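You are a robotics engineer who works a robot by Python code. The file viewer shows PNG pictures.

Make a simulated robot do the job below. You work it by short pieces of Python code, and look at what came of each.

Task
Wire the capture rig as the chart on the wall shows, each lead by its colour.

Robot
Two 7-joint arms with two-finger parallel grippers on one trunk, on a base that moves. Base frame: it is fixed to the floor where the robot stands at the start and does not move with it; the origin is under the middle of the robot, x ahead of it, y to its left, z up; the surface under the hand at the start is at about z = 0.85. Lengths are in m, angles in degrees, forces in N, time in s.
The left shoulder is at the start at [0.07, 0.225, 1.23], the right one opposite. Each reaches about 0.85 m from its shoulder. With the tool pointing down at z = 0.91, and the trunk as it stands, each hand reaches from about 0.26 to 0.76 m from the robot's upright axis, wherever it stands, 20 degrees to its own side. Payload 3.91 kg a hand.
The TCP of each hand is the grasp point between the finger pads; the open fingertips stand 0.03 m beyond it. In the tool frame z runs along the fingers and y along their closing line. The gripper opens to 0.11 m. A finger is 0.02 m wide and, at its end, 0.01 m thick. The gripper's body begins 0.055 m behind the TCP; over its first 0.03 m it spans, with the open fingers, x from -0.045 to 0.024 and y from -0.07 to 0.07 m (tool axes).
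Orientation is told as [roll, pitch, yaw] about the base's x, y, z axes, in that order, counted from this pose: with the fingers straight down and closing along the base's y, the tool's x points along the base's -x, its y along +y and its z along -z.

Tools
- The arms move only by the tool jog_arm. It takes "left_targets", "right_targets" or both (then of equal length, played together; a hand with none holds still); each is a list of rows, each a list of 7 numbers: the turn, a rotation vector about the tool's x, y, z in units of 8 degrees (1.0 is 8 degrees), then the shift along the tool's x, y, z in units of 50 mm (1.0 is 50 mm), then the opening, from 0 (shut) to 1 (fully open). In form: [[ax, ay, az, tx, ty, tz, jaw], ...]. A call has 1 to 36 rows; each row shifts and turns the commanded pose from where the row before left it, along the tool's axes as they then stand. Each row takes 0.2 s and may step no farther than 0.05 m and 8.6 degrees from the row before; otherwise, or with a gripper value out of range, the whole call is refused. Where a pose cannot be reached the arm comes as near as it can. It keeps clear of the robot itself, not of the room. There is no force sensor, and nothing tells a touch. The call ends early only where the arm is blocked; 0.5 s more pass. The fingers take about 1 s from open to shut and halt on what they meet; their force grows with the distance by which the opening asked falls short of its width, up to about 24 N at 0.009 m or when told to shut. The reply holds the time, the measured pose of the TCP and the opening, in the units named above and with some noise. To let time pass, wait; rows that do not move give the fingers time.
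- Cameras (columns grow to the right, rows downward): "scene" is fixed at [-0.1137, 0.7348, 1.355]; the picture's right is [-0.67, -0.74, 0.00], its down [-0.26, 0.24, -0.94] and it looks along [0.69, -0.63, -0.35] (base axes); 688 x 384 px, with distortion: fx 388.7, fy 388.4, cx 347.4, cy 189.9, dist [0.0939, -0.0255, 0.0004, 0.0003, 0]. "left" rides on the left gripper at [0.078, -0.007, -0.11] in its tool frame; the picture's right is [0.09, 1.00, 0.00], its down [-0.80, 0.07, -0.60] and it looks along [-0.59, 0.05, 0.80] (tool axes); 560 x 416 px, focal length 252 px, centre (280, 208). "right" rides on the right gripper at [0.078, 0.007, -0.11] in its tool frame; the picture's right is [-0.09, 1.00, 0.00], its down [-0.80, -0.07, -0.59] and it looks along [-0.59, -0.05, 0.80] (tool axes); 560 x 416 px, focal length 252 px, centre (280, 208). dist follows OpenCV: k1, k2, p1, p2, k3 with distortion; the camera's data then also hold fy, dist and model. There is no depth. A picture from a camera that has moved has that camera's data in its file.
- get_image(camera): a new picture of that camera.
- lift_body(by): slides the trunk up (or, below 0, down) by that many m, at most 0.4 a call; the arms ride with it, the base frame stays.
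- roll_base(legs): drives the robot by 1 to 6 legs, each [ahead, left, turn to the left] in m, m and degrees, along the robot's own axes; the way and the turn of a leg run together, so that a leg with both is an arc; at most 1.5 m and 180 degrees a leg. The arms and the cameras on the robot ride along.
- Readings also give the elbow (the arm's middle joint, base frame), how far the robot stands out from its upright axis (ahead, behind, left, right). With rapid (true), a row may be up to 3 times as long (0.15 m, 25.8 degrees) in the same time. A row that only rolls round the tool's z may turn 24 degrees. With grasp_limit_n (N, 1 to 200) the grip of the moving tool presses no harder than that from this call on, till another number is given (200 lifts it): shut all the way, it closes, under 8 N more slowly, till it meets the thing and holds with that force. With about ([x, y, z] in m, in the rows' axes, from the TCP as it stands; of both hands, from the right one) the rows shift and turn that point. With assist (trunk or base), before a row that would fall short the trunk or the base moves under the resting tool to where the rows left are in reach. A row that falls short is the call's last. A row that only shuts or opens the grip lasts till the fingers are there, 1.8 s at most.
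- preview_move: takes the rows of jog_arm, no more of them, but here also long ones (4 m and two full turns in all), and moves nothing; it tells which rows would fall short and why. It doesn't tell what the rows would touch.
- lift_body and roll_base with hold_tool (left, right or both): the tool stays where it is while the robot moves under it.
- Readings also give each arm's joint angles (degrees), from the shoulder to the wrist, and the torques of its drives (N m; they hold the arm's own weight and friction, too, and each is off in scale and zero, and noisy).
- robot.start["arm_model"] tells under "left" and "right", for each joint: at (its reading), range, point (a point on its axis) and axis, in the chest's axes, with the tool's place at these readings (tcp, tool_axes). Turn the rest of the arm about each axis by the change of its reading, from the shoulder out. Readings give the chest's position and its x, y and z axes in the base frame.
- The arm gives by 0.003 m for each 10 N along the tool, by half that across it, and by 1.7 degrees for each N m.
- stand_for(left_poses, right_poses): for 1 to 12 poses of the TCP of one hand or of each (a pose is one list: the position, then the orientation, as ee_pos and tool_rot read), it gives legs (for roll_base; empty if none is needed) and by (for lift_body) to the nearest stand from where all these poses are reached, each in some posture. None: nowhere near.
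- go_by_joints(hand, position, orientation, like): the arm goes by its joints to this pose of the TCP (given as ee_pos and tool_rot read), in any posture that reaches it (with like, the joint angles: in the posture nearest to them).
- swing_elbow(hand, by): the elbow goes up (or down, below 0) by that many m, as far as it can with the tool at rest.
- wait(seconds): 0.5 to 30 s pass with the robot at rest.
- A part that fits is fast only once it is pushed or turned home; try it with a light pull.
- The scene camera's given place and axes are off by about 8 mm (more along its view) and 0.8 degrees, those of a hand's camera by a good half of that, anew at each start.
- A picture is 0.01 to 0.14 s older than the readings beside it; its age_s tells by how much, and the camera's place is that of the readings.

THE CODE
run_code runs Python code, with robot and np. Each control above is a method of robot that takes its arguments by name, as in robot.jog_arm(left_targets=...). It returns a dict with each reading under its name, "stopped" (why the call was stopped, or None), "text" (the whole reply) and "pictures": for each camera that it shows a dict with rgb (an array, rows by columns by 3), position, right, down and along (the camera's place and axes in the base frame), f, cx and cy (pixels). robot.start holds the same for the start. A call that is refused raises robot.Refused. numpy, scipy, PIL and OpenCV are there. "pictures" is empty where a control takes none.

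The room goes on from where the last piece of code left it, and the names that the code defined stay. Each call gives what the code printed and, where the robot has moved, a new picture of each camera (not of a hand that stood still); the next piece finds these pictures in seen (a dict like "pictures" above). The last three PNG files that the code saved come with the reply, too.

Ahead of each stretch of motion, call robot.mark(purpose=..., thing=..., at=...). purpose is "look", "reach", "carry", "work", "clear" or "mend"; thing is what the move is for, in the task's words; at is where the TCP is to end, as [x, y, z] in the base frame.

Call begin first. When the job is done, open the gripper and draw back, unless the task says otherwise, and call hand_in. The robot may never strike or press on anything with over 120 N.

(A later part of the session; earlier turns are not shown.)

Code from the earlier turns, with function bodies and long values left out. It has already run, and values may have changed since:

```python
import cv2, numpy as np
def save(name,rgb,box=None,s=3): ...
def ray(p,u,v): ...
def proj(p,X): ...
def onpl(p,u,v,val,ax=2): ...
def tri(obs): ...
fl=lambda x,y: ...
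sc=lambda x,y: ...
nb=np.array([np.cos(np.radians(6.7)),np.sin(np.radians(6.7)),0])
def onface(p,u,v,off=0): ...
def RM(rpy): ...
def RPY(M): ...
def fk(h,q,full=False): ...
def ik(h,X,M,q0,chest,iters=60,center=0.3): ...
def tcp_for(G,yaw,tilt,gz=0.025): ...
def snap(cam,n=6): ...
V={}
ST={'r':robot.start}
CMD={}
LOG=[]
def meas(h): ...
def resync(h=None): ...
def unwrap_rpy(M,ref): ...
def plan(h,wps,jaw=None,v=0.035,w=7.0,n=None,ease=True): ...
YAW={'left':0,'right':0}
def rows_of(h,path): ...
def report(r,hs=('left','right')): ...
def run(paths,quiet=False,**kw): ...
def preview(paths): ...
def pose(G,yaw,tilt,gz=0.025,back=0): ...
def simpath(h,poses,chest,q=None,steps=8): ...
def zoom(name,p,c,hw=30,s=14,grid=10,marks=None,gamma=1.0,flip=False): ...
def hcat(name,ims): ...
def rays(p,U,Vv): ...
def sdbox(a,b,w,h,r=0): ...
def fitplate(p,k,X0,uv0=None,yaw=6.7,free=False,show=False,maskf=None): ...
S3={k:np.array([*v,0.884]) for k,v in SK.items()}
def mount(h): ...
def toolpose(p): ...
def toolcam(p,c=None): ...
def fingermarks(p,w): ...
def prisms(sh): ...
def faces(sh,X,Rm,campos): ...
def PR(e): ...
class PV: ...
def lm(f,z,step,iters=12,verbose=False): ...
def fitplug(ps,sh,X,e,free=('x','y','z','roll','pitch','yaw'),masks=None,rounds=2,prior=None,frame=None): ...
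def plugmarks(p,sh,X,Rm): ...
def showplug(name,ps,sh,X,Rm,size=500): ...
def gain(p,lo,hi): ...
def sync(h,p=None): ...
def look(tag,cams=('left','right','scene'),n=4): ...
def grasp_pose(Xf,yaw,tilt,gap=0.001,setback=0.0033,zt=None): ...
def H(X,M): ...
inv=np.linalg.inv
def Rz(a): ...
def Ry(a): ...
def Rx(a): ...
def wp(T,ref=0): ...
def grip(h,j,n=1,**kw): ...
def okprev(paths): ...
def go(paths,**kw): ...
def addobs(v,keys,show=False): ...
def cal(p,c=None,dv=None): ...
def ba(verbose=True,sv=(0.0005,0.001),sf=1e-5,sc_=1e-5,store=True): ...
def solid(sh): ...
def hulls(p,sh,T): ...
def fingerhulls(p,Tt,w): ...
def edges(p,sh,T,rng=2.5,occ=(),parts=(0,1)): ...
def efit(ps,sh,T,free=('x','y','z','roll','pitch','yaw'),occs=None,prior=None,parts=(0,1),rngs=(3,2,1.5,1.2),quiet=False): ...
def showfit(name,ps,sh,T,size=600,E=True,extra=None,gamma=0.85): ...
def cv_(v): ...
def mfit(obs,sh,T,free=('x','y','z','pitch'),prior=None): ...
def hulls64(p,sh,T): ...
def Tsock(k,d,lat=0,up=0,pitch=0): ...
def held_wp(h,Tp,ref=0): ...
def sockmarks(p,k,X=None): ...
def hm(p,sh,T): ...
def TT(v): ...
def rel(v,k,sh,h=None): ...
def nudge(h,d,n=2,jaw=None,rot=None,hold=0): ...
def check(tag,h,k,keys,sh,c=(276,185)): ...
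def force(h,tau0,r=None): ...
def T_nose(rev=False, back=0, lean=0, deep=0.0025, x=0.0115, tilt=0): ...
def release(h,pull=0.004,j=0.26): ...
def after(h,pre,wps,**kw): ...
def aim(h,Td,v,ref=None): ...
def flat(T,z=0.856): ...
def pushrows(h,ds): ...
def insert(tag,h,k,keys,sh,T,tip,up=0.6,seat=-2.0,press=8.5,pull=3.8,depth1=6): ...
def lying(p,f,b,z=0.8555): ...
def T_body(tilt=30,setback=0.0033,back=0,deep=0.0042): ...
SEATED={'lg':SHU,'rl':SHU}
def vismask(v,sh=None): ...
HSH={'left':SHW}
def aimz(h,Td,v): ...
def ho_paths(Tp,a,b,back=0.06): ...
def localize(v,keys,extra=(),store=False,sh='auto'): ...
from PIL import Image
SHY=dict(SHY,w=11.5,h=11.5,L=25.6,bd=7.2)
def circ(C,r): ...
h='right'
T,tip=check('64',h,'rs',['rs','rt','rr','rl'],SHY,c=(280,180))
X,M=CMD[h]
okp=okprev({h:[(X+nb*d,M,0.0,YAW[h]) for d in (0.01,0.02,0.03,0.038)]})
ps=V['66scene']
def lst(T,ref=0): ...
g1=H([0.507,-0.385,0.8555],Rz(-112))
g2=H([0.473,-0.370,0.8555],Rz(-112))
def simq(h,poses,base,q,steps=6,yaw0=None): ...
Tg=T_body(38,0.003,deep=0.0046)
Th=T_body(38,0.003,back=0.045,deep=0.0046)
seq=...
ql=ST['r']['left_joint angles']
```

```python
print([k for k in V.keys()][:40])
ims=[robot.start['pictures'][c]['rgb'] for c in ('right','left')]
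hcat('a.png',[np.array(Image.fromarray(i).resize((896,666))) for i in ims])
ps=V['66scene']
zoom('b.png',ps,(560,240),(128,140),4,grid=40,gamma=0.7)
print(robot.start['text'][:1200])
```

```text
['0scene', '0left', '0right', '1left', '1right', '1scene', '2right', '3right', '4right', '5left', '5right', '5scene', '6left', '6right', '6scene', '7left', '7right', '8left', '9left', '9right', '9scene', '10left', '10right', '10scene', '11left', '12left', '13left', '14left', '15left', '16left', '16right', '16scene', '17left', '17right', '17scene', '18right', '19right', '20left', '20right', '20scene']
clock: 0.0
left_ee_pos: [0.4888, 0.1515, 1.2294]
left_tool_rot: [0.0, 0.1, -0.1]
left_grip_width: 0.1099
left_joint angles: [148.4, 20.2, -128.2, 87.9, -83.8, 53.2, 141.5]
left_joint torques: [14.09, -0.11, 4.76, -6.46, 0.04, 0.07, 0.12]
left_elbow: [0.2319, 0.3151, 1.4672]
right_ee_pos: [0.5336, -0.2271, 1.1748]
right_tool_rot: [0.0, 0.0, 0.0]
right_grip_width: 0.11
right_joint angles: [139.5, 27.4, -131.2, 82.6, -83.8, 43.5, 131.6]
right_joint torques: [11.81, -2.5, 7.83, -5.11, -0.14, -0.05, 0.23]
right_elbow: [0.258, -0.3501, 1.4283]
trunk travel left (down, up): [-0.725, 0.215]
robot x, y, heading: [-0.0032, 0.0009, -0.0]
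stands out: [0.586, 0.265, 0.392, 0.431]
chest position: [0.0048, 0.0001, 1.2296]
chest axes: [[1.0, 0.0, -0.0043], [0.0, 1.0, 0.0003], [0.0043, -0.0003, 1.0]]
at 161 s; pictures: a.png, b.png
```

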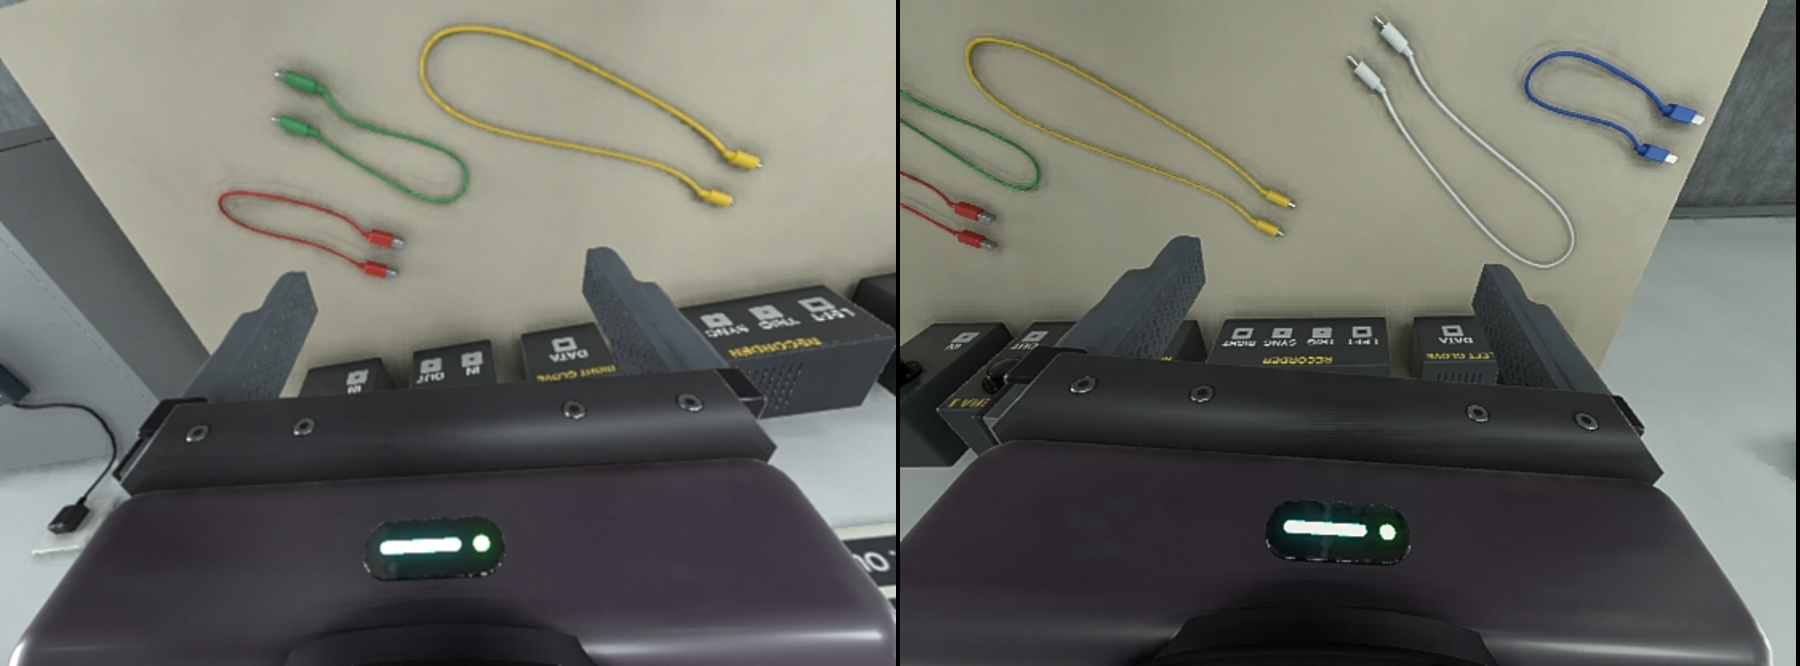

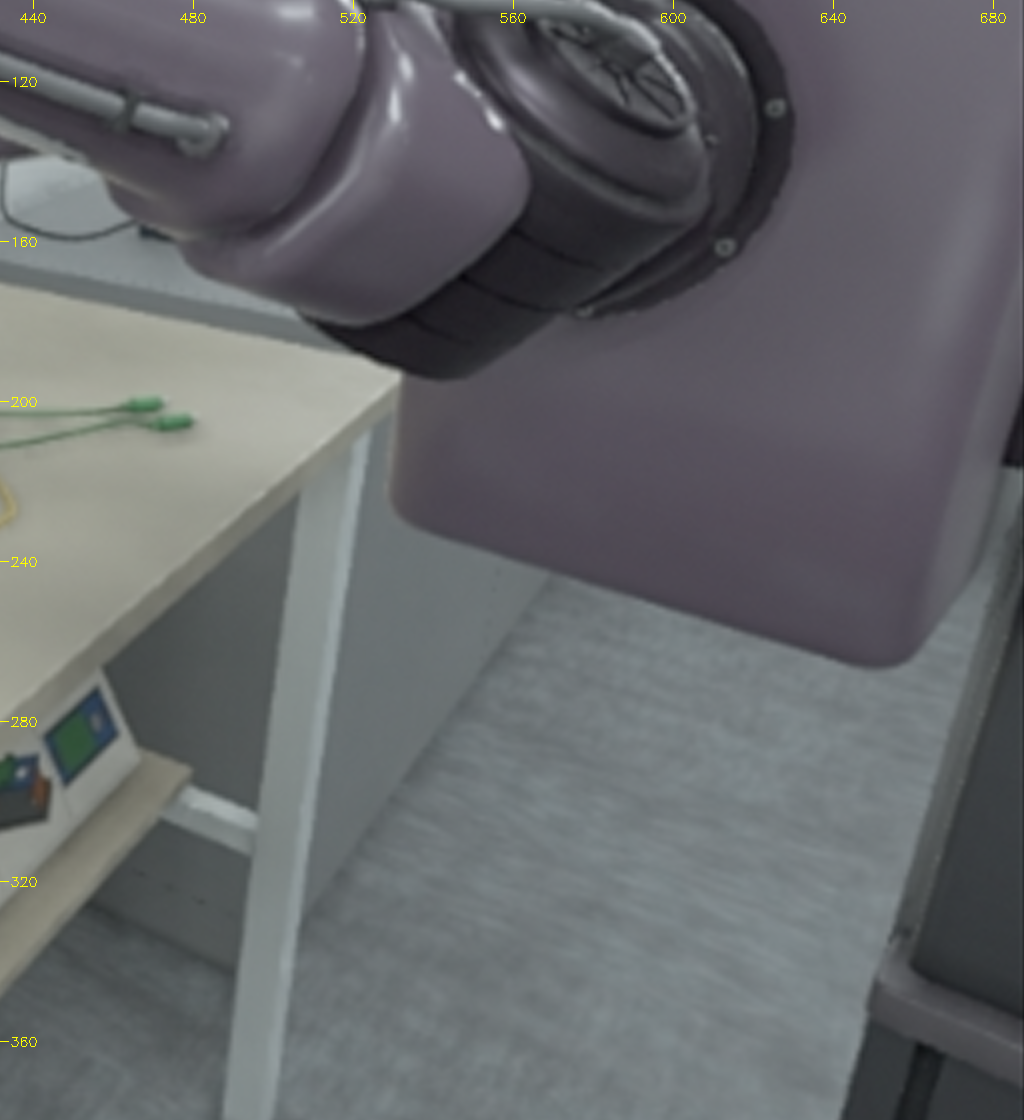

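```python
h='right'
X,M=CMD[h]
park=([0.49,-0.25,1.09],[0,-30,35])
robot.mark(purpose='clear',thing='yellow plug in RECORDER SYNC',at=list(park[0]))
pre=release(h,pull=0.002,j=0.24)
Xb=X-M[:,2]*0.05
path=after(h,pre,[(Xb,[0,-40,6.8]),([0.60,-0.03,1.03],[0,-36,16]),park],v=0.04,w=7)
for q in path: print(q[0].round(3),RPY(q[1]).round(0),q[2])
go({h:path})
SEATED['rs']=SHY; HSH['right']=None
look('67',('left','right','scene'));localize('67left',['rl','rt','rs','rr'])
pl=cv_('67left')
mk=[]
for k in ('rl','rt','rs','rr'): mk+=hm(pl,SEATED[k],Tsock(k,0))
c=proj(pl,S3['rs'])+[-10,-15]
hcat('a.png',[zoom(None,pl,c,(36,72),8,marks=mk,gamma=0.8),zoom(None,pl,c,(36,72),8,gamma=0.8)])
print(ST['r']['text'])
```

```text
[0.724 0.079 0.913] [  0. -40.   7.] 0.0
[0.724 0.079 0.913] [  0. -40.   7.] 0.24
[0.724 0.079 0.913] [  0. -40.   7.] 0.24
[0.709 0.078 0.931] [ -0. -40.   7.] 0.24
[0.682 0.072 0.96 ] [  0. -40.   7.] 0.24
[0.657 0.053 0.984] [ -0. -39.   9.] 0.24
[0.636 0.025 1.003] [  0. -38.  11.] 0.24
[ 0.616 -0.005  1.019] [ -0. -37.  14.] 0.24
[ 0.596 -0.036  1.033] [  0. -36.  17.] 0.24
[ 0.576 -0.068  1.046] [ -0. -35.  19.] 0.24
[ 0.557 -0.101  1.058] [  0. -34.  22.] 0.24
[ 0.539 -0.135  1.069] [ -0. -33.  25.] 0.24
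[ 0.522 -0.17   1.078] [  0. -32.  28.] 0.24
[ 0.507 -0.206  1.085] [  0. -31.  31.] 0.24
[ 0.495 -0.235  1.089] [ -0. -30.  34.] 0.24
[ 0.49 -0.25  1.09] [  0. -30.  35.] 0.24
right [ 0.4911 -0.2516  1.0903] [0.2, -30.1, 34.9] w 0.0269 meas-cmd mm [ 1.1 -1.6  0.3] deg [0.2  0.02 0.  ] q [91.3, 74.2, -72.5, 119.0, -76.4, 3.8, 102.0]
left true [0.5317 0.2389 1.0904] [  14.95  -15.06 -109.76] true-cmd [ 1.7 -1.1  0.4] read-true [ 1.   0.5 -0.7]
right true [ 0.4891 -0.2516  1.0916] [  0.31 -30.19  34.73] true-cmd [-0.9 -1.6  1.6] read-true [ 2.   0.  -1.3]
loc 67left ['rl:ok', 'rt:ok', 'rs:ok', 'rr:ok'] [-0.75  0.28 -1.06] res [ 0.3  0.1  0.3  0.  -0.3  0.2 -0.7 -0.5]
clock: 165.9
left_ee_pos: [0.5327, 0.2394, 1.0897]
left_tool_rot: [14.8, -15.0, -109.7]
left_grip_width: 0.0281
left_joint angles: [129.9, 54.0, -124.0, 99.2, -64.4, 29.1, 30.8]
left_joint torques: [14.54, -5.03, 8.3, -3.67, 0.72, 0.16, 0.1]
left_elbow: [0.2224, 0.4588, 1.3462]
right_ee_pos: [0.4911, -0.2516, 1.0903]
right_tool_rot: [0.2, -30.1, 34.9]
right_grip_width: 0.0269
right_joint angles: [91.3, 74.2, -72.5, 119.0, -76.4, 3.8, 102.0]
right_joint torques: [8.01, -0.42, 10.61, -1.5, 1.2, -0.27, 0.25]
right_elbow: [0.1691, -0.5083, 1.2394]
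right joints allow a turn about the tool's z of: [70.0, -270.0]
trunk travel left (down, up): [-0.725, 0.215]
robot x, y, heading: [-0.0032, 0.0009, -0.0]
stands out: [0.584, 0.265, 0.536, 0.58]
chest position: [0.0051, -0.0012, 1.2303]
chest axes: [[1.0, 0.0, -0.0037], [0.0, 1.0, 0.0002], [0.0037, -0.0002, 1.0]]
at 166 s; pictures: scene, right, a.png
```

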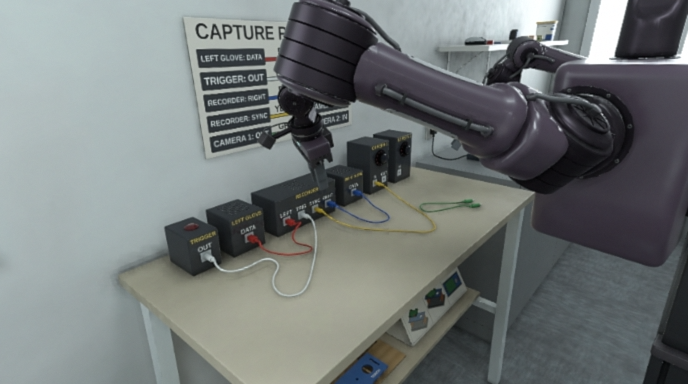

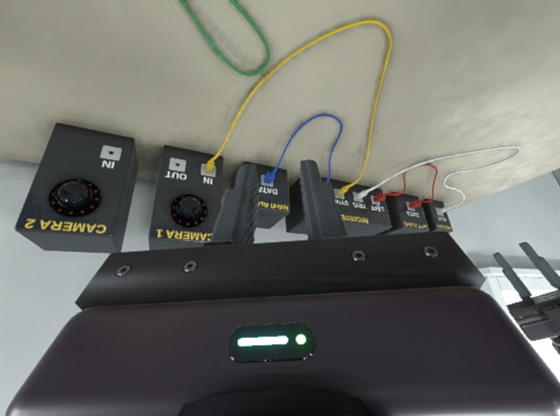

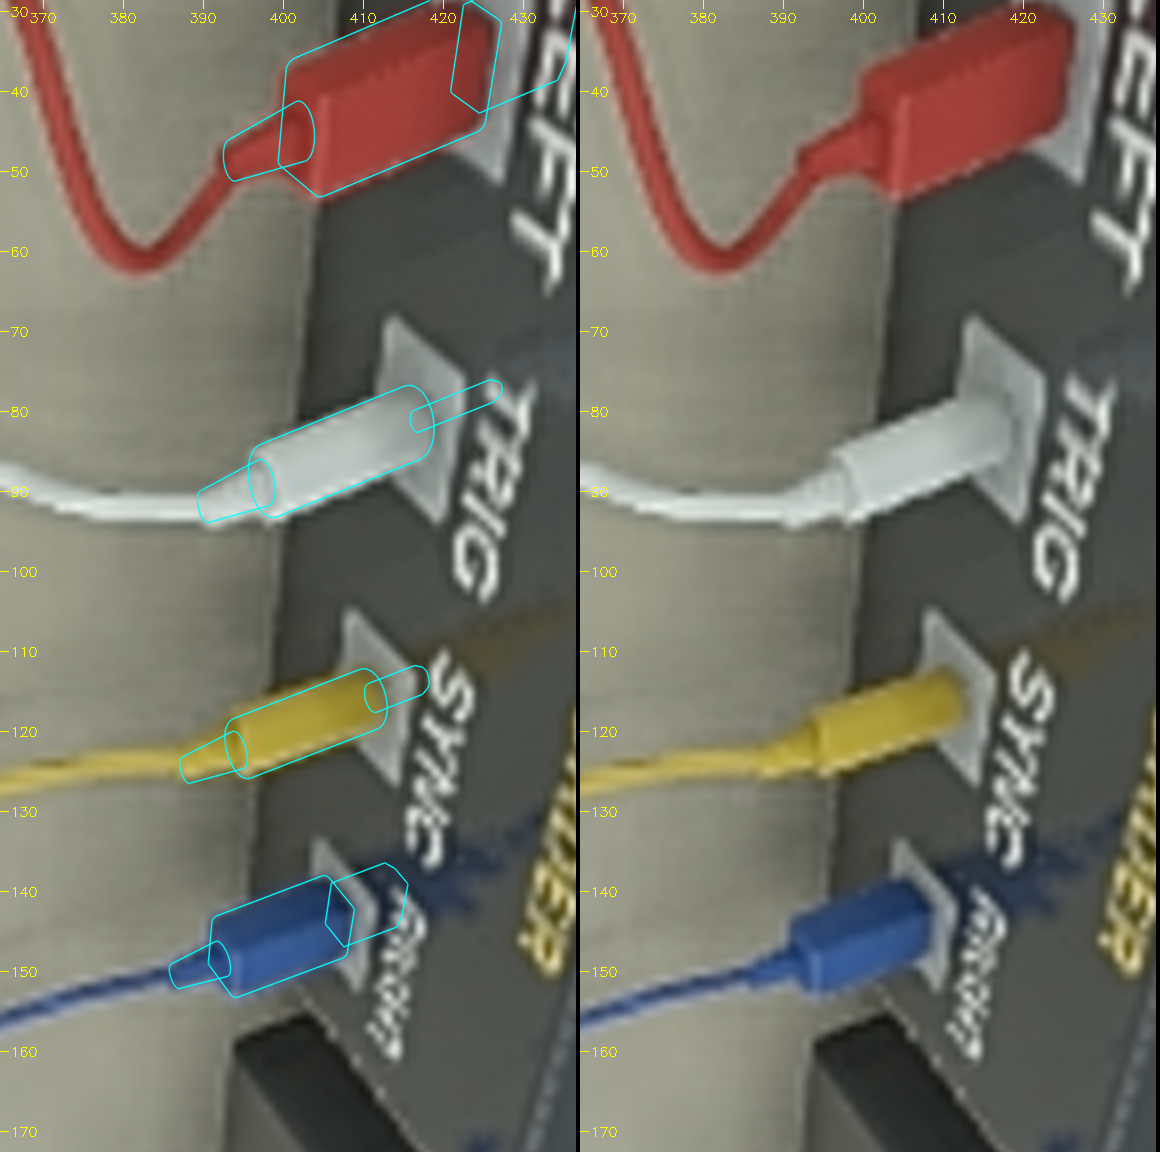

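```python
ps=V['67scene']
for uv in [(570,243),(510,328),(678,245),(660,300),(645,375),(600,260)]:
    print(uv,onpl(ps,*uv,0.0).round(2))
print('wall shelf ray',[onpl(ps,*uv,1.0,0).round(2) for uv in [(440,48),(520,45)]])
zoom('a.png',V['0scene'],(560,110),(128,110),4,grid=40,gamma=1.0)
```

```text
(570, 243) [ 0.69 -2.13  0.  ]
(510, 328) [ 0.54 -0.96  0.  ]
(678, 245) [ 0.21 -2.64 -0.  ]
(660, 300) [ 0.13 -1.79  0.  ]
(645, 375) [ 0.04 -1.11  0.  ]
(600, 260) [ 0.48 -2.02  0.  ]
wall shelf ray [array([ 1.  , -0.84,  1.32]), array([ 1.  , -1.58,  1.32])]
at 166 s; pictures: a.png
```

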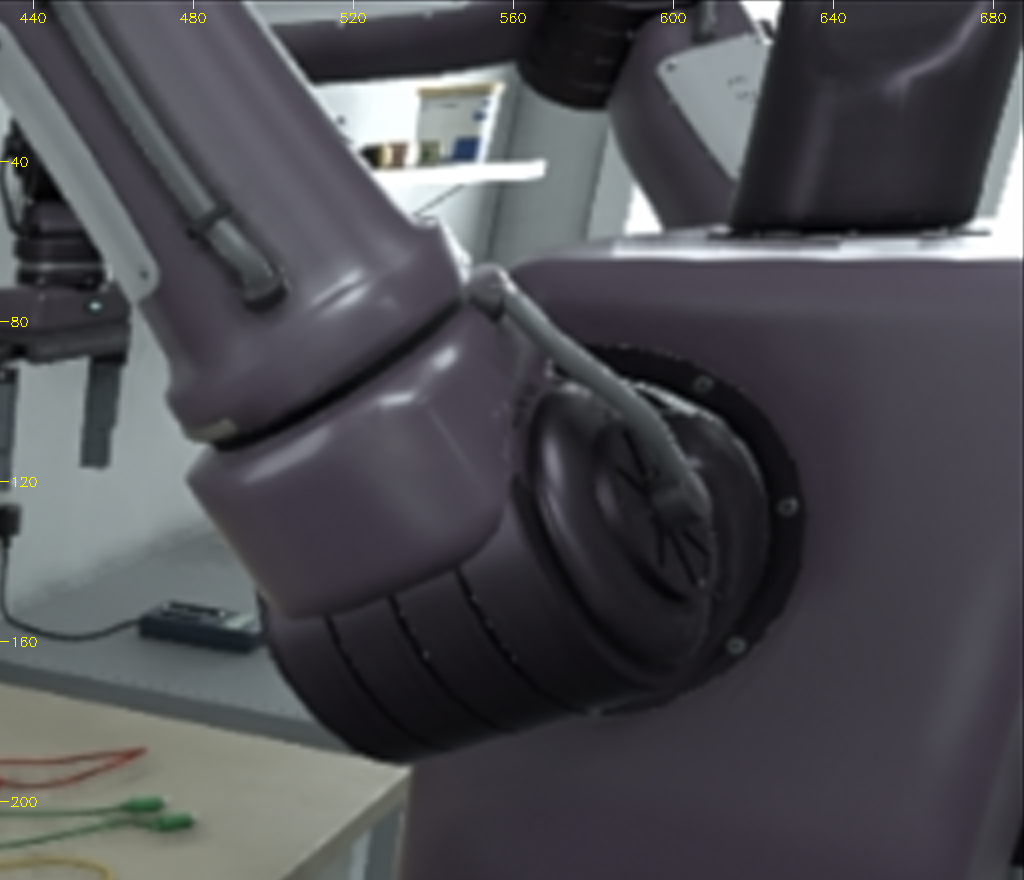

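```python
Tg=T_body(40,0.003,deep=0.0046)
robot.mark(purpose='reach',thing='green lead, first plug',at=wp(g1@Tg,-112)[0].tolist())
b0=np.array(ST['r']['robot x, y, heading']);off={hh:CMD[hh][0]-meas(hh)[0] for hh in CMD}
r=robot.roll_base(legs=[[0.05,-0.38,0]]);ST['r']=r;LOG.append(r)
print(r['stopped']);print(r['text'])
b1=np.array(r['robot x, y, heading'])
D=H([b1[0],b1[1],0],Rz(b1[2]))@inv(H([b0[0],b0[1],0],Rz(b0[2])))
for hh in CMD:
    T=D@H(*CMD[hh]);CMD[hh]=(T[:3,3].copy(),T[:3,:3].copy());YAW[hh]+=b1[2]-b0[2]
    print(hh,(meas(hh)[0]-CMD[hh][0])*1000,off[hh]*-1000)
look('68',('left','right','scene'))
```

```text
None
clock: 168.9
left_ee_pos: [0.5814, -0.1295, 1.0892]
left_tool_rot: [14.8, -15.0, -110.0]
left_grip_width: 0.0281
left_joint angles: [129.8, 54.0, -124.0, 99.2, -64.3, 29.1, 30.8]
left_joint torques: [14.24, -4.84, 8.05, -3.81, 0.64, 0.12, 0.1]
left_elbow: [0.2753, 0.0898, 1.3457]
right_ee_pos: [0.5389, -0.62, 1.0919]
right_tool_rot: [0.3, -30.1, 34.8]
right_grip_width: 0.0269
right_joint angles: [91.3, 74.2, -72.5, 118.9, -76.4, 3.8, 102.0]
right_joint torques: [7.93, 0.75, 10.68, -1.25, 1.3, -0.18, 0.26]
right_elbow: [0.217, -0.8757, 1.2397]
trunk travel left (down, up): [-0.726, 0.214]
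robot x, y, heading: [0.0521, -0.3629, 0.0]
stands out: [0.584, 0.265, 0.536, 0.581]
chest position: [0.0526, -0.3686, 1.2293]
chest axes: [[1.0, -0.0023, -0.0038], [0.0023, 1.0, 0.0008], [0.0038, -0.0008, 1.0]]
left [-3.9 -5.7 -0.8] [ 2.7 -0.6 -0.3]
right [-6.4 -6.2  1.9] [ 1.1 -1.6  0.3]
left true [ 0.5803 -0.1298  1.0903] [  14.84  -15.08 -109.94] true-cmd [-5.  -6.   0.3] read-true [ 1.1  0.3 -1.1]
right true [ 0.5397 -0.6208  1.0911] [  0.31 -30.21  34.65] true-cmd [-5.6 -7.   1.1] read-true [-0.8  0.8  0.8]
at 169 s; pictures: scene, right, left
```

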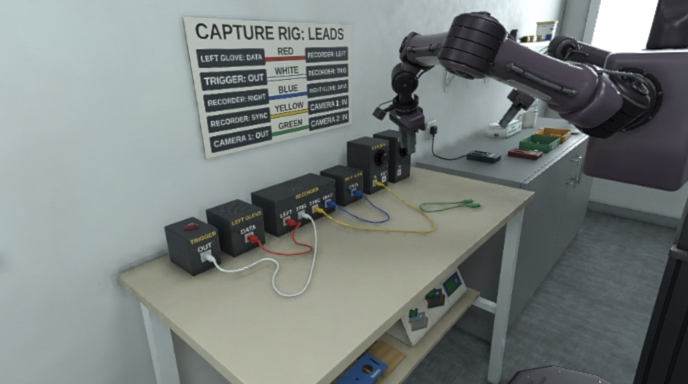

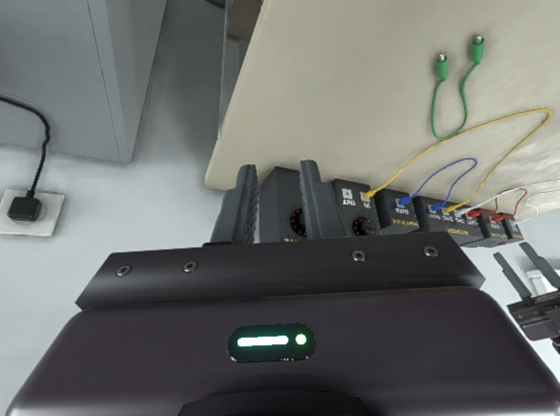

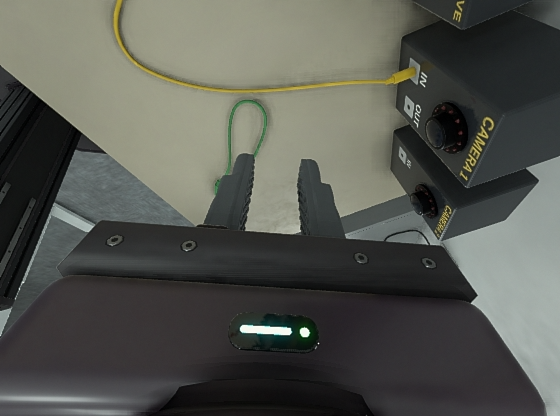

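```python
for hh in CMD:
    CMD[hh]=(CMD[hh][0]+np.array([-0.0065,-0.0056,0]),Rz(-0.14)@CMD[hh][1]);YAW[hh]-=0.14
look('68',('left','right'))
localize('68left',['c1i','c1o','c2i']);localize('68right',['c1i','c1o','rg'])
pl=cal(V['68left']);pr=cal(V['68right'])
mk=sum([sockmarks(pl,k) for k in ('c1i','c1o','c2i')],[])
a=zoom(None,pl,(408,112),(30,60),8,marks=mk,gamma=0.7)
mk=sum([sockmarks(pr,k) for k in ('c1i','c1o','rg')],[])
b=zoom(None,pr,(375,198),(42,25),8,marks=mk,gamma=0.7)
c=zoom(None,pr,(460,62),(32,36),12)
hcat('a.png',[a,b,c])
```

```text
left true [ 0.5803 -0.1298  1.0903] [  14.84  -15.08 -109.94] true-cmd [ 1.5 -0.4  0.3] read-true [ 1.1  0.3 -1.1]
right true [ 0.5397 -0.6208  1.0911] [  0.31 -30.21  34.65] true-cmd [ 0.9 -1.4  1.1] read-true [-0.8  0.8  0.8]
loc 68left ['c1i:ok', 'c1o:ok', 'c2i:ok'] [ 0.96  0.94 -0.6 ] res [ 0.1 -0.8  0.4  0.8 -0.5 -0.7]
loc 68right ['c1i:ok', 'c1o:REJECT[-1.8  0.8  1.1  0.5],8', 'rg:ok'] [-0.59  0.43 -0.42] res [ 0.6  0.  -0.4 -0.2]
at 169 s; pictures: a.png
```

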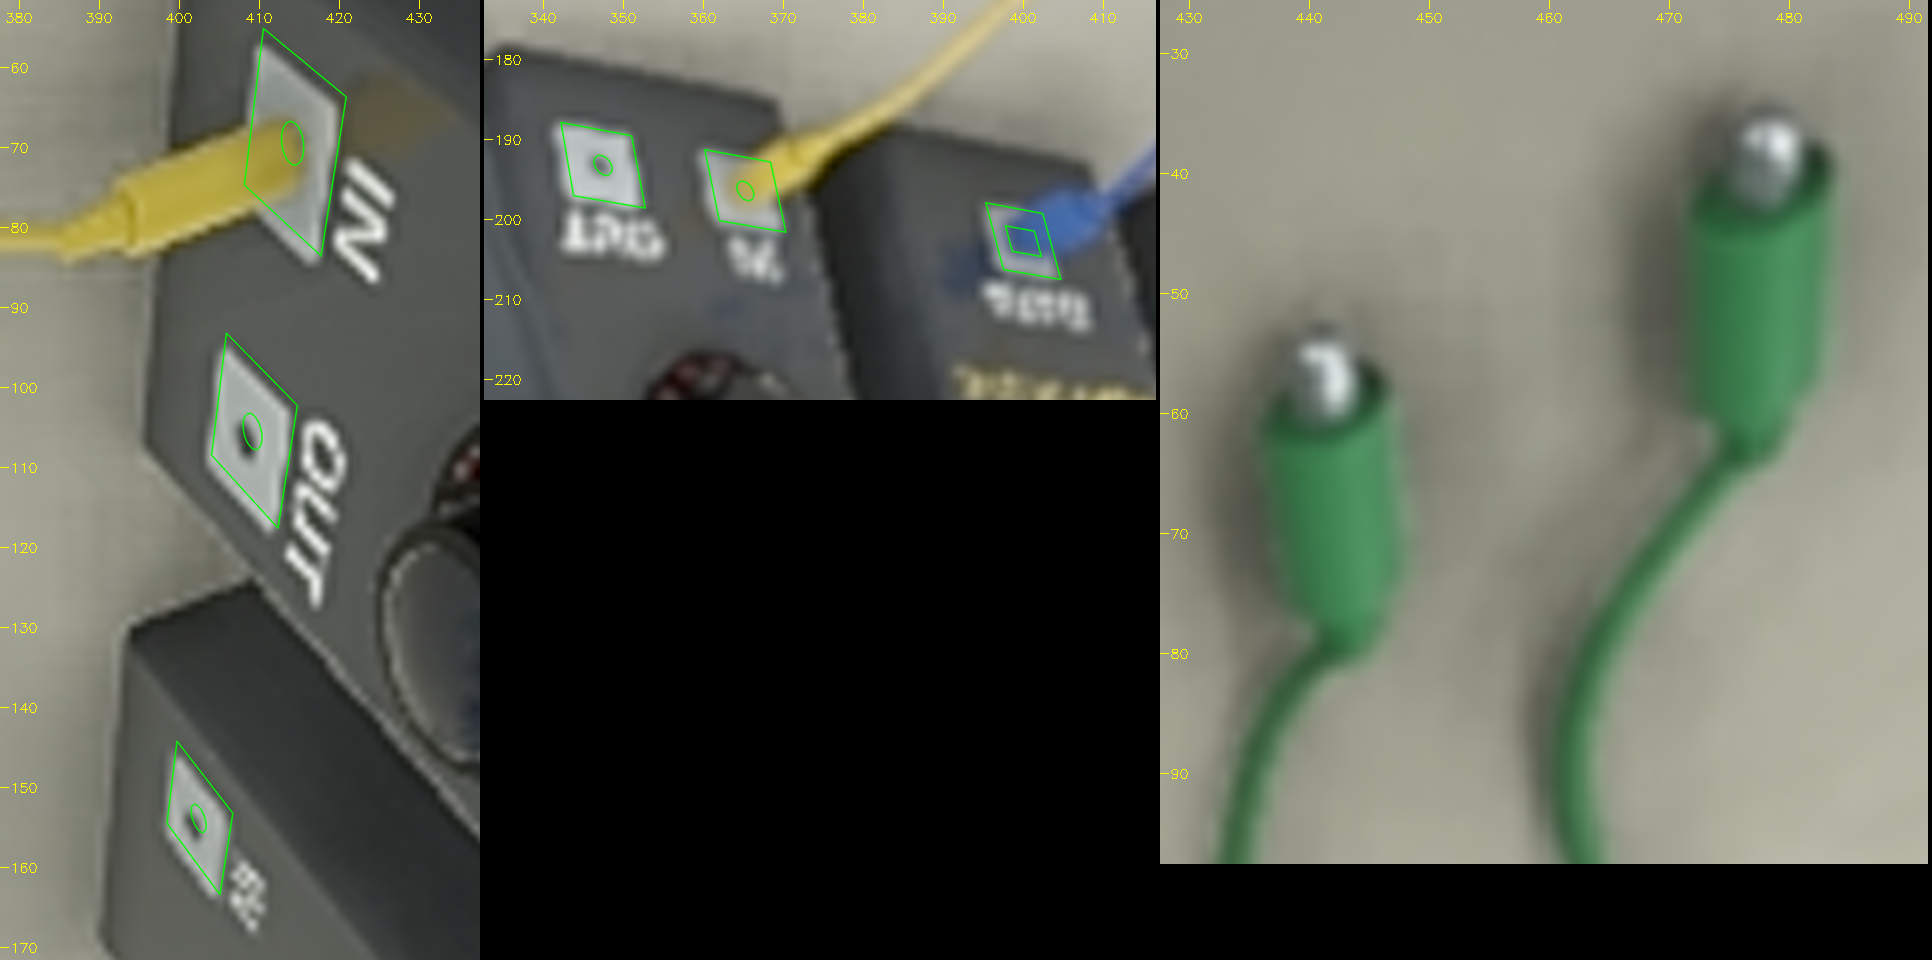

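```python
pr=cv_('68right')
g1=lying(pr,(441.2,58.5),(442.8,75));g2=lying(pr,(477.7,40.5),(477.2,58.5))
SHG=dict(SHY)
sg1,g1=efit([pr],SHG,g1,('x','y','yaw','w','L'),parts=(0,))
sg2,g2=efit([pr],SHG,g2,('x','y','yaw','w','L'),parts=(0,))
for T in (g1,g2): print(T[:3,3].round(4),np.degrees(np.arctan2(T[1,0],T[0,0])).round(1))
a=zoom(None,pr,(460,58),(32,32),14,marks=hm(pr,sg1,g1)+hm(pr,sg2,g2))
p0=cal(V['0right']);c=proj(p0,(g1[:3,3]+g2[:3,3])/2-g1[:3,0]*0.015)
b=zoom(None,p0,c,(32,32),14,marks=hm(p0,sg1,g1)+hm(p0,sg2,g2))
hcat('a.png',[a,b])
```

```text
[ 0.504  -0.3843  0.8555] yaw -114.4 len 0.0298
[ 0.469  -0.3683  0.8555] yaw -113.7 len 0.0288
efit x=-0.64(1.16) y=1.42(0.27) yaw=5.26(0.97) w=9.40(0.59) L=30.37(4.09) n [49] med 0.18
efit x=-0.23(0.55) y=0.13(0.11) yaw=0.10(0.77) w=11.02(0.21) L=26.89(1.06) n [64] med 0.05
[ 0.5056 -0.3843  0.8555] -109.2
[ 0.4692 -0.3682  0.8555] -113.6
at 169 s; pictures: a.png
```

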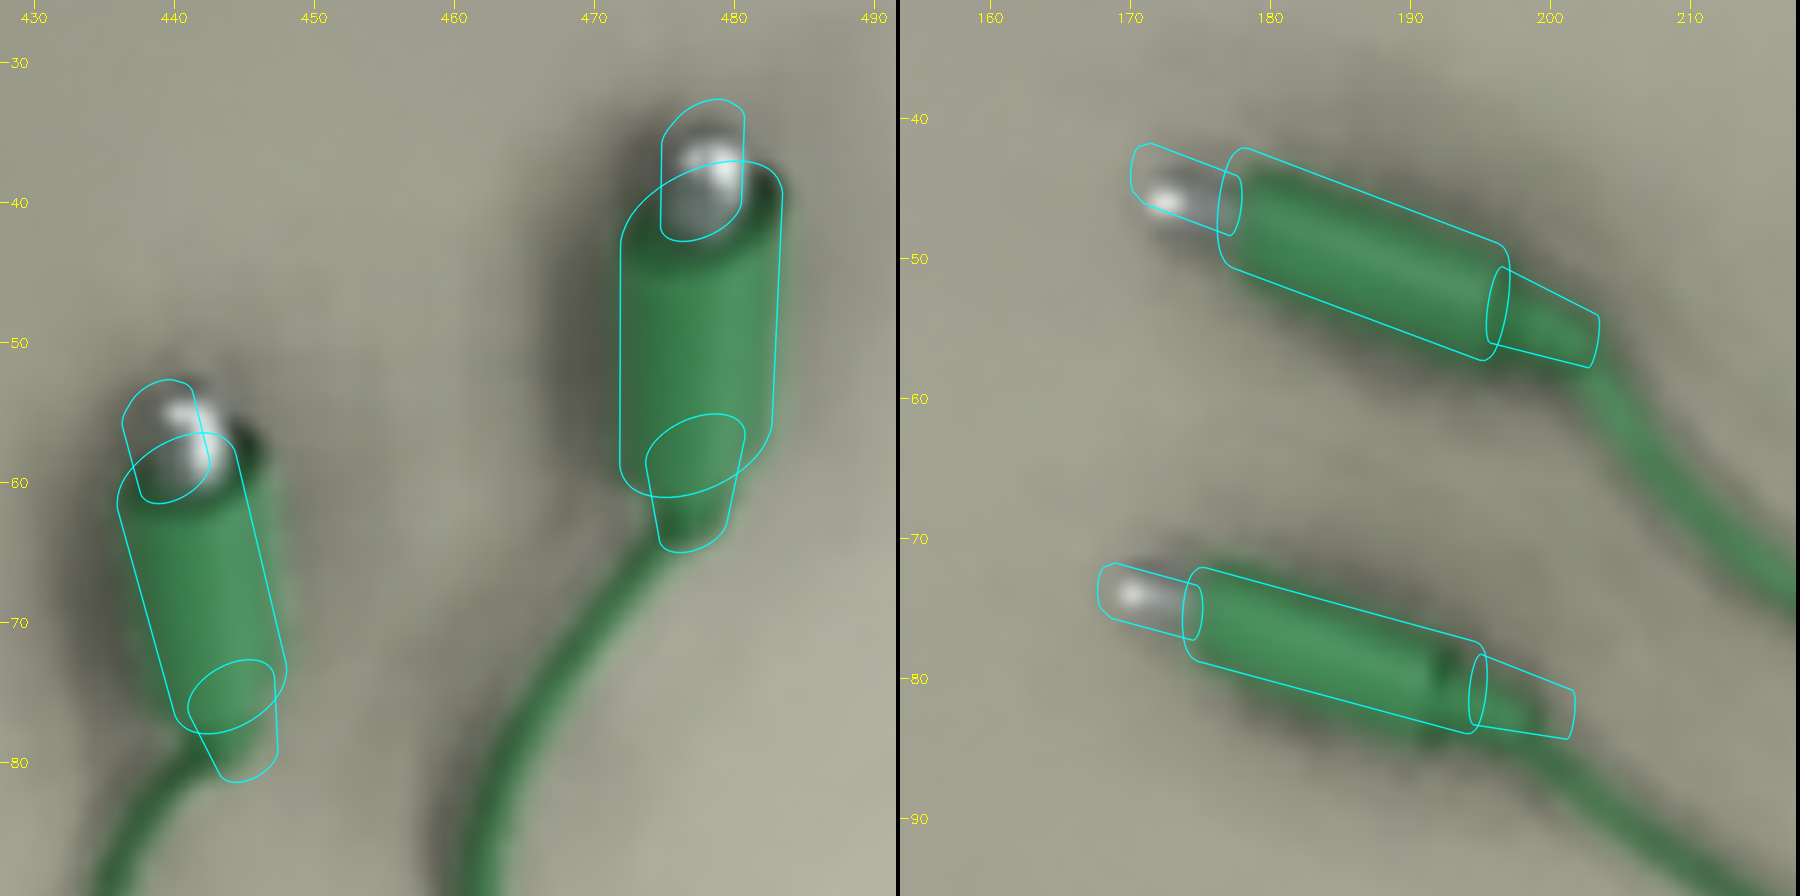

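```python
g1=H([0.504,-0.384,0.8555],Rz(-114.2));g2=H([0.4693,-0.3677,0.8555],Rz(-113.6))
h='left'
hov=wp(g1@T_body(40,0.003,back=0.045,deep=0.0044),-114)
mid=wp(g1@T_body(36,0.003,back=0.11,deep=0.0044),-114)
path=plan(h,[(mid[0],[3,-35,-113.5]),hov],jaw=0.25,v=0.035,w=7)
for q in path: print(q[0].round(3),RPY(q[1]).round(0),q[2])
go({h:path})
look('69',('left','right'));localize('69left',['c1i','c1o','c2i']);localize('69right',['c1i','c1o','rg'])
p=cv_('69left');pr=cv_('69right')
c=proj(p,g1[:3,3]-g1[:3,0]*0.013)
hcat('a.png',[zoom(None,p,c,(32,32),14,marks=hm(p,SHG,g1)),zoom(None,p,c,(32,32),14)])
```

```text
[ 0.576 -0.147  1.084] [  14.  -17. -110.] 0.25
[ 0.572 -0.176  1.071] [  12.  -20. -111.] 0.25
[ 0.567 -0.203  1.056] [  10.  -23. -112.] 0.25
[ 0.562 -0.229  1.038] [   8.  -26. -112.] 0.25
[ 0.556 -0.253  1.019] [   7.  -29. -113.] 0.25
[ 0.55  -0.275  0.997] [   5.  -32. -113.] 0.25
[ 0.543 -0.296  0.974] [   3.  -35. -113.] 0.25
[ 0.537 -0.313  0.949] [   2.  -37. -114.] 0.25
[ 0.531 -0.325  0.927] [   1.  -39. -114.] 0.25
[ 0.528 -0.33   0.916] [   0.  -40. -114.] 0.25
left [ 0.531  -0.3265  0.9184] [-0.2, -40.1, -113.9] w 0.0281 meas-cmd mm [2.6 3.2 2.7] deg [-0.03  0.18  0.17] q [95.8, 33.1, -117.2, 88.4, -40.7, 38.3, 41.5]
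left true [ 0.5304 -0.3265  0.9176] [  -0.37  -40.17 -113.63] true-cmd [2.  3.2 1.8] read-true [ 0.6 -0.   0.8]
right true [ 0.5397 -0.6209  1.0911] [  0.31 -30.22  34.66] true-cmd [ 0.9 -1.5  1.1] read-true [-0.8  0.9  0.9]
loc none ['c1i:fail', 'c1o:REJECT[0.  0.  1.  0.6],nan', 'c2i:REJECT[0.  0.  1.  0.6],nan']
loc 69right ['c1i:REJECT[-1.8  1.   1.   0.6],6', 'c1o:REJECT[-1.8  0.9  1.1  0.5],8', 'rg:ok'] [-0.39 -0.03 -0.59] res [ 0.1 -0.3]
at 172 s; pictures: scene, left, a.png
```

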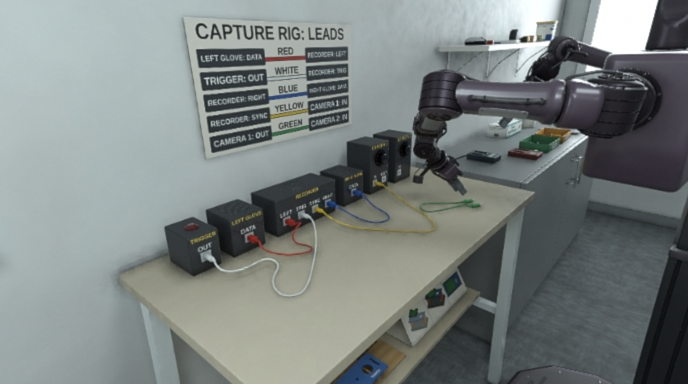

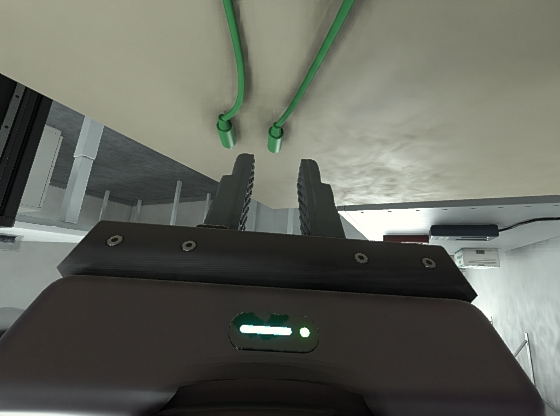

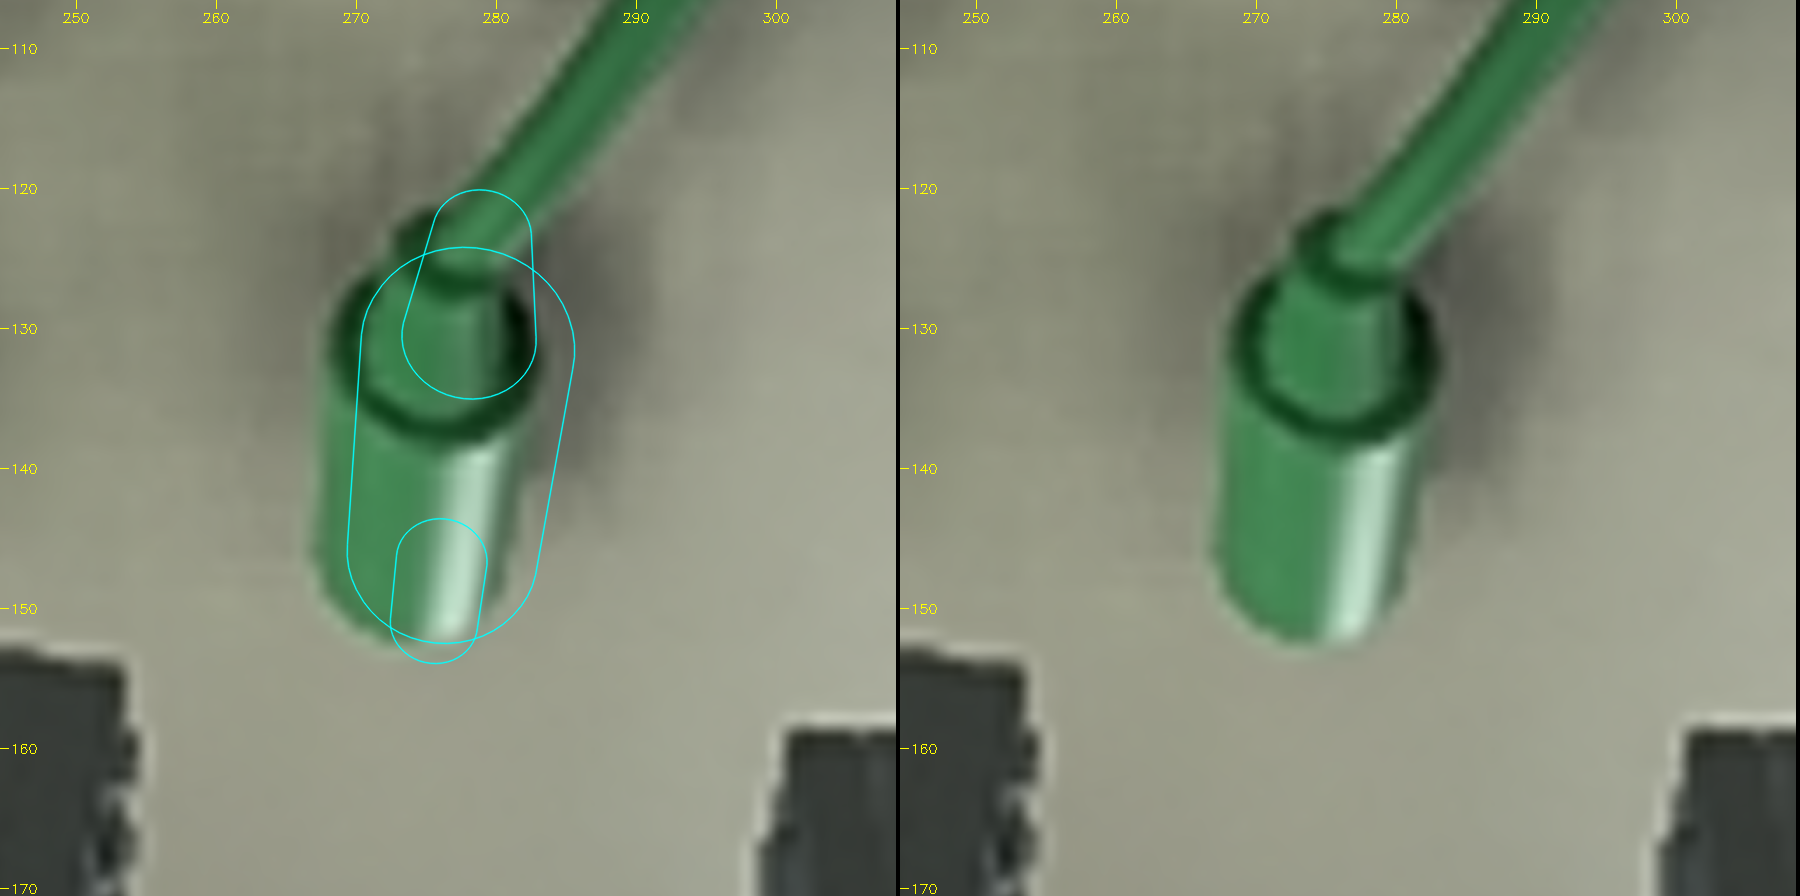

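```python
_,g1=efit([p],SHG,g1@H([0,-0.002,0],np.eye(3)),('x','y','yaw'),parts=(0,));showfit('b.png',[p],SHG,g1,500)
_,g2=efit([p],SHG,g2@H([0,-0.002,0],np.eye(3)),('x','y','yaw'),parts=(0,));showfit('c.png',[p],SHG,g2,500)
for T in (g1,g2): print(T[:3,3].round(4),np.degrees(np.arctan2(T[1,0],T[0,0])).round(1))
Td=g1@T_body(40,0.0033,deep=0.0044)
X,e=aimz(h,Td,'69left');print(X,e,Td[:3,3])
```

```text
efit x=0.47(0.29) y=0.10(0.11) yaw=0.03(0.41) n [78] med 0.18
efit x=0.61(0.30) y=0.15(0.14) yaw=-0.28(0.39) n [92] med 0.16
[ 0.5021 -0.3836  0.8555] -114.2
[ 0.4674 -0.3675  0.8555] -113.9
[ 0.5127 -0.3587  0.8807] [   0.3717  -39.8231 -114.7398] [ 0.5147 -0.3555  0.8813]
at 172 s; pictures: b.png, c.png
```

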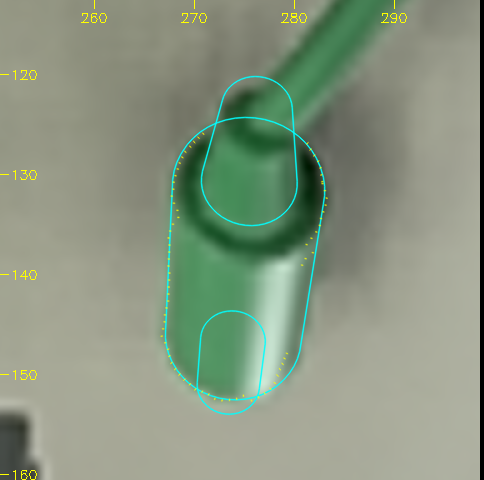

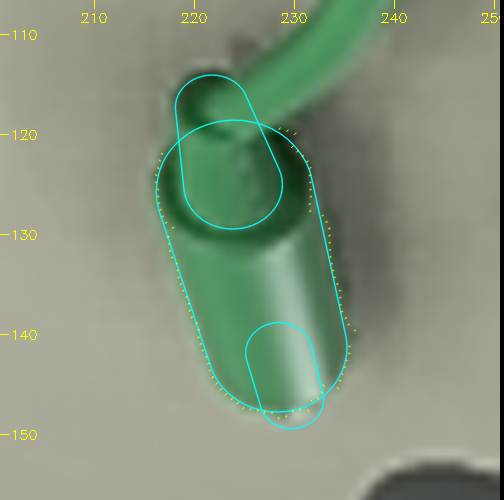

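```python
X[2]-=0.0003
Xm=X-RM(e)[:,2]*0.018
go({h:plan(h,[(Xm,e),(X,e)],v=0.016)})
look('70',('left','right'));localize('70right',['c1i','c1o','rg'])
p=cv_('70left');pr=cv_('70right')
_,g1c=efit([p],SHG,g1,('x','y','yaw'),parts=(0,))
d=(inv(g1c)@TT('70left'))[:3,3]*1000;print(d,(inv(g1)@TT('70left'))[:3,3]*1000)
c=proj(p,g1[:3,3]-g1[:3,0]*0.013);cl=proj(pr,g1[:3,3]-g1[:3,0]*0.013)
hcat('a.png',[zoom(None,p,c,(36,36),12,marks=hm(p,SHG,g1c),gamma=0.7),zoom(None,pr,cl,(30,30),14,marks=hm(pr,SHG,g1c))])
```

```text
left [ 0.516  -0.3561  0.8807] [0.2, -39.9, -114.6] w 0.0281 meas-cmd mm [3.3 2.6 0.3] deg [-0.01  0.15  0.03] q [90.7, 29.2, -116.6, 87.4, -38.0, 33.3, 42.2]
left true [ 0.5154 -0.3563  0.8818] [   0.13  -39.83 -114.48] true-cmd [2.7 2.4 1.5] read-true [ 0.6  0.2 -1.1]
right true [ 0.5397 -0.6209  1.0912] [  0.31 -30.22  34.67] true-cmd [ 0.9 -1.5  1.2] read-true [-0.8  0.8  0.8]
loc none ['c1i:REJECT[-1.9  1.1  1.   0.6],7', 'c1o:REJECT[-1.8  0.9  1.1  0.5],8', 'rg:REJECT[-1.3  1.6  1.   0.7],3']
efit x=1.00(0.27) y=-0.46(0.09) yaw=-0.68(0.32) n [103] med 0.21
[-31.3691   1.0379  26.3418] [-30.3593   0.9484  26.3418]
at 173 s; pictures: scene, left, a.png
```

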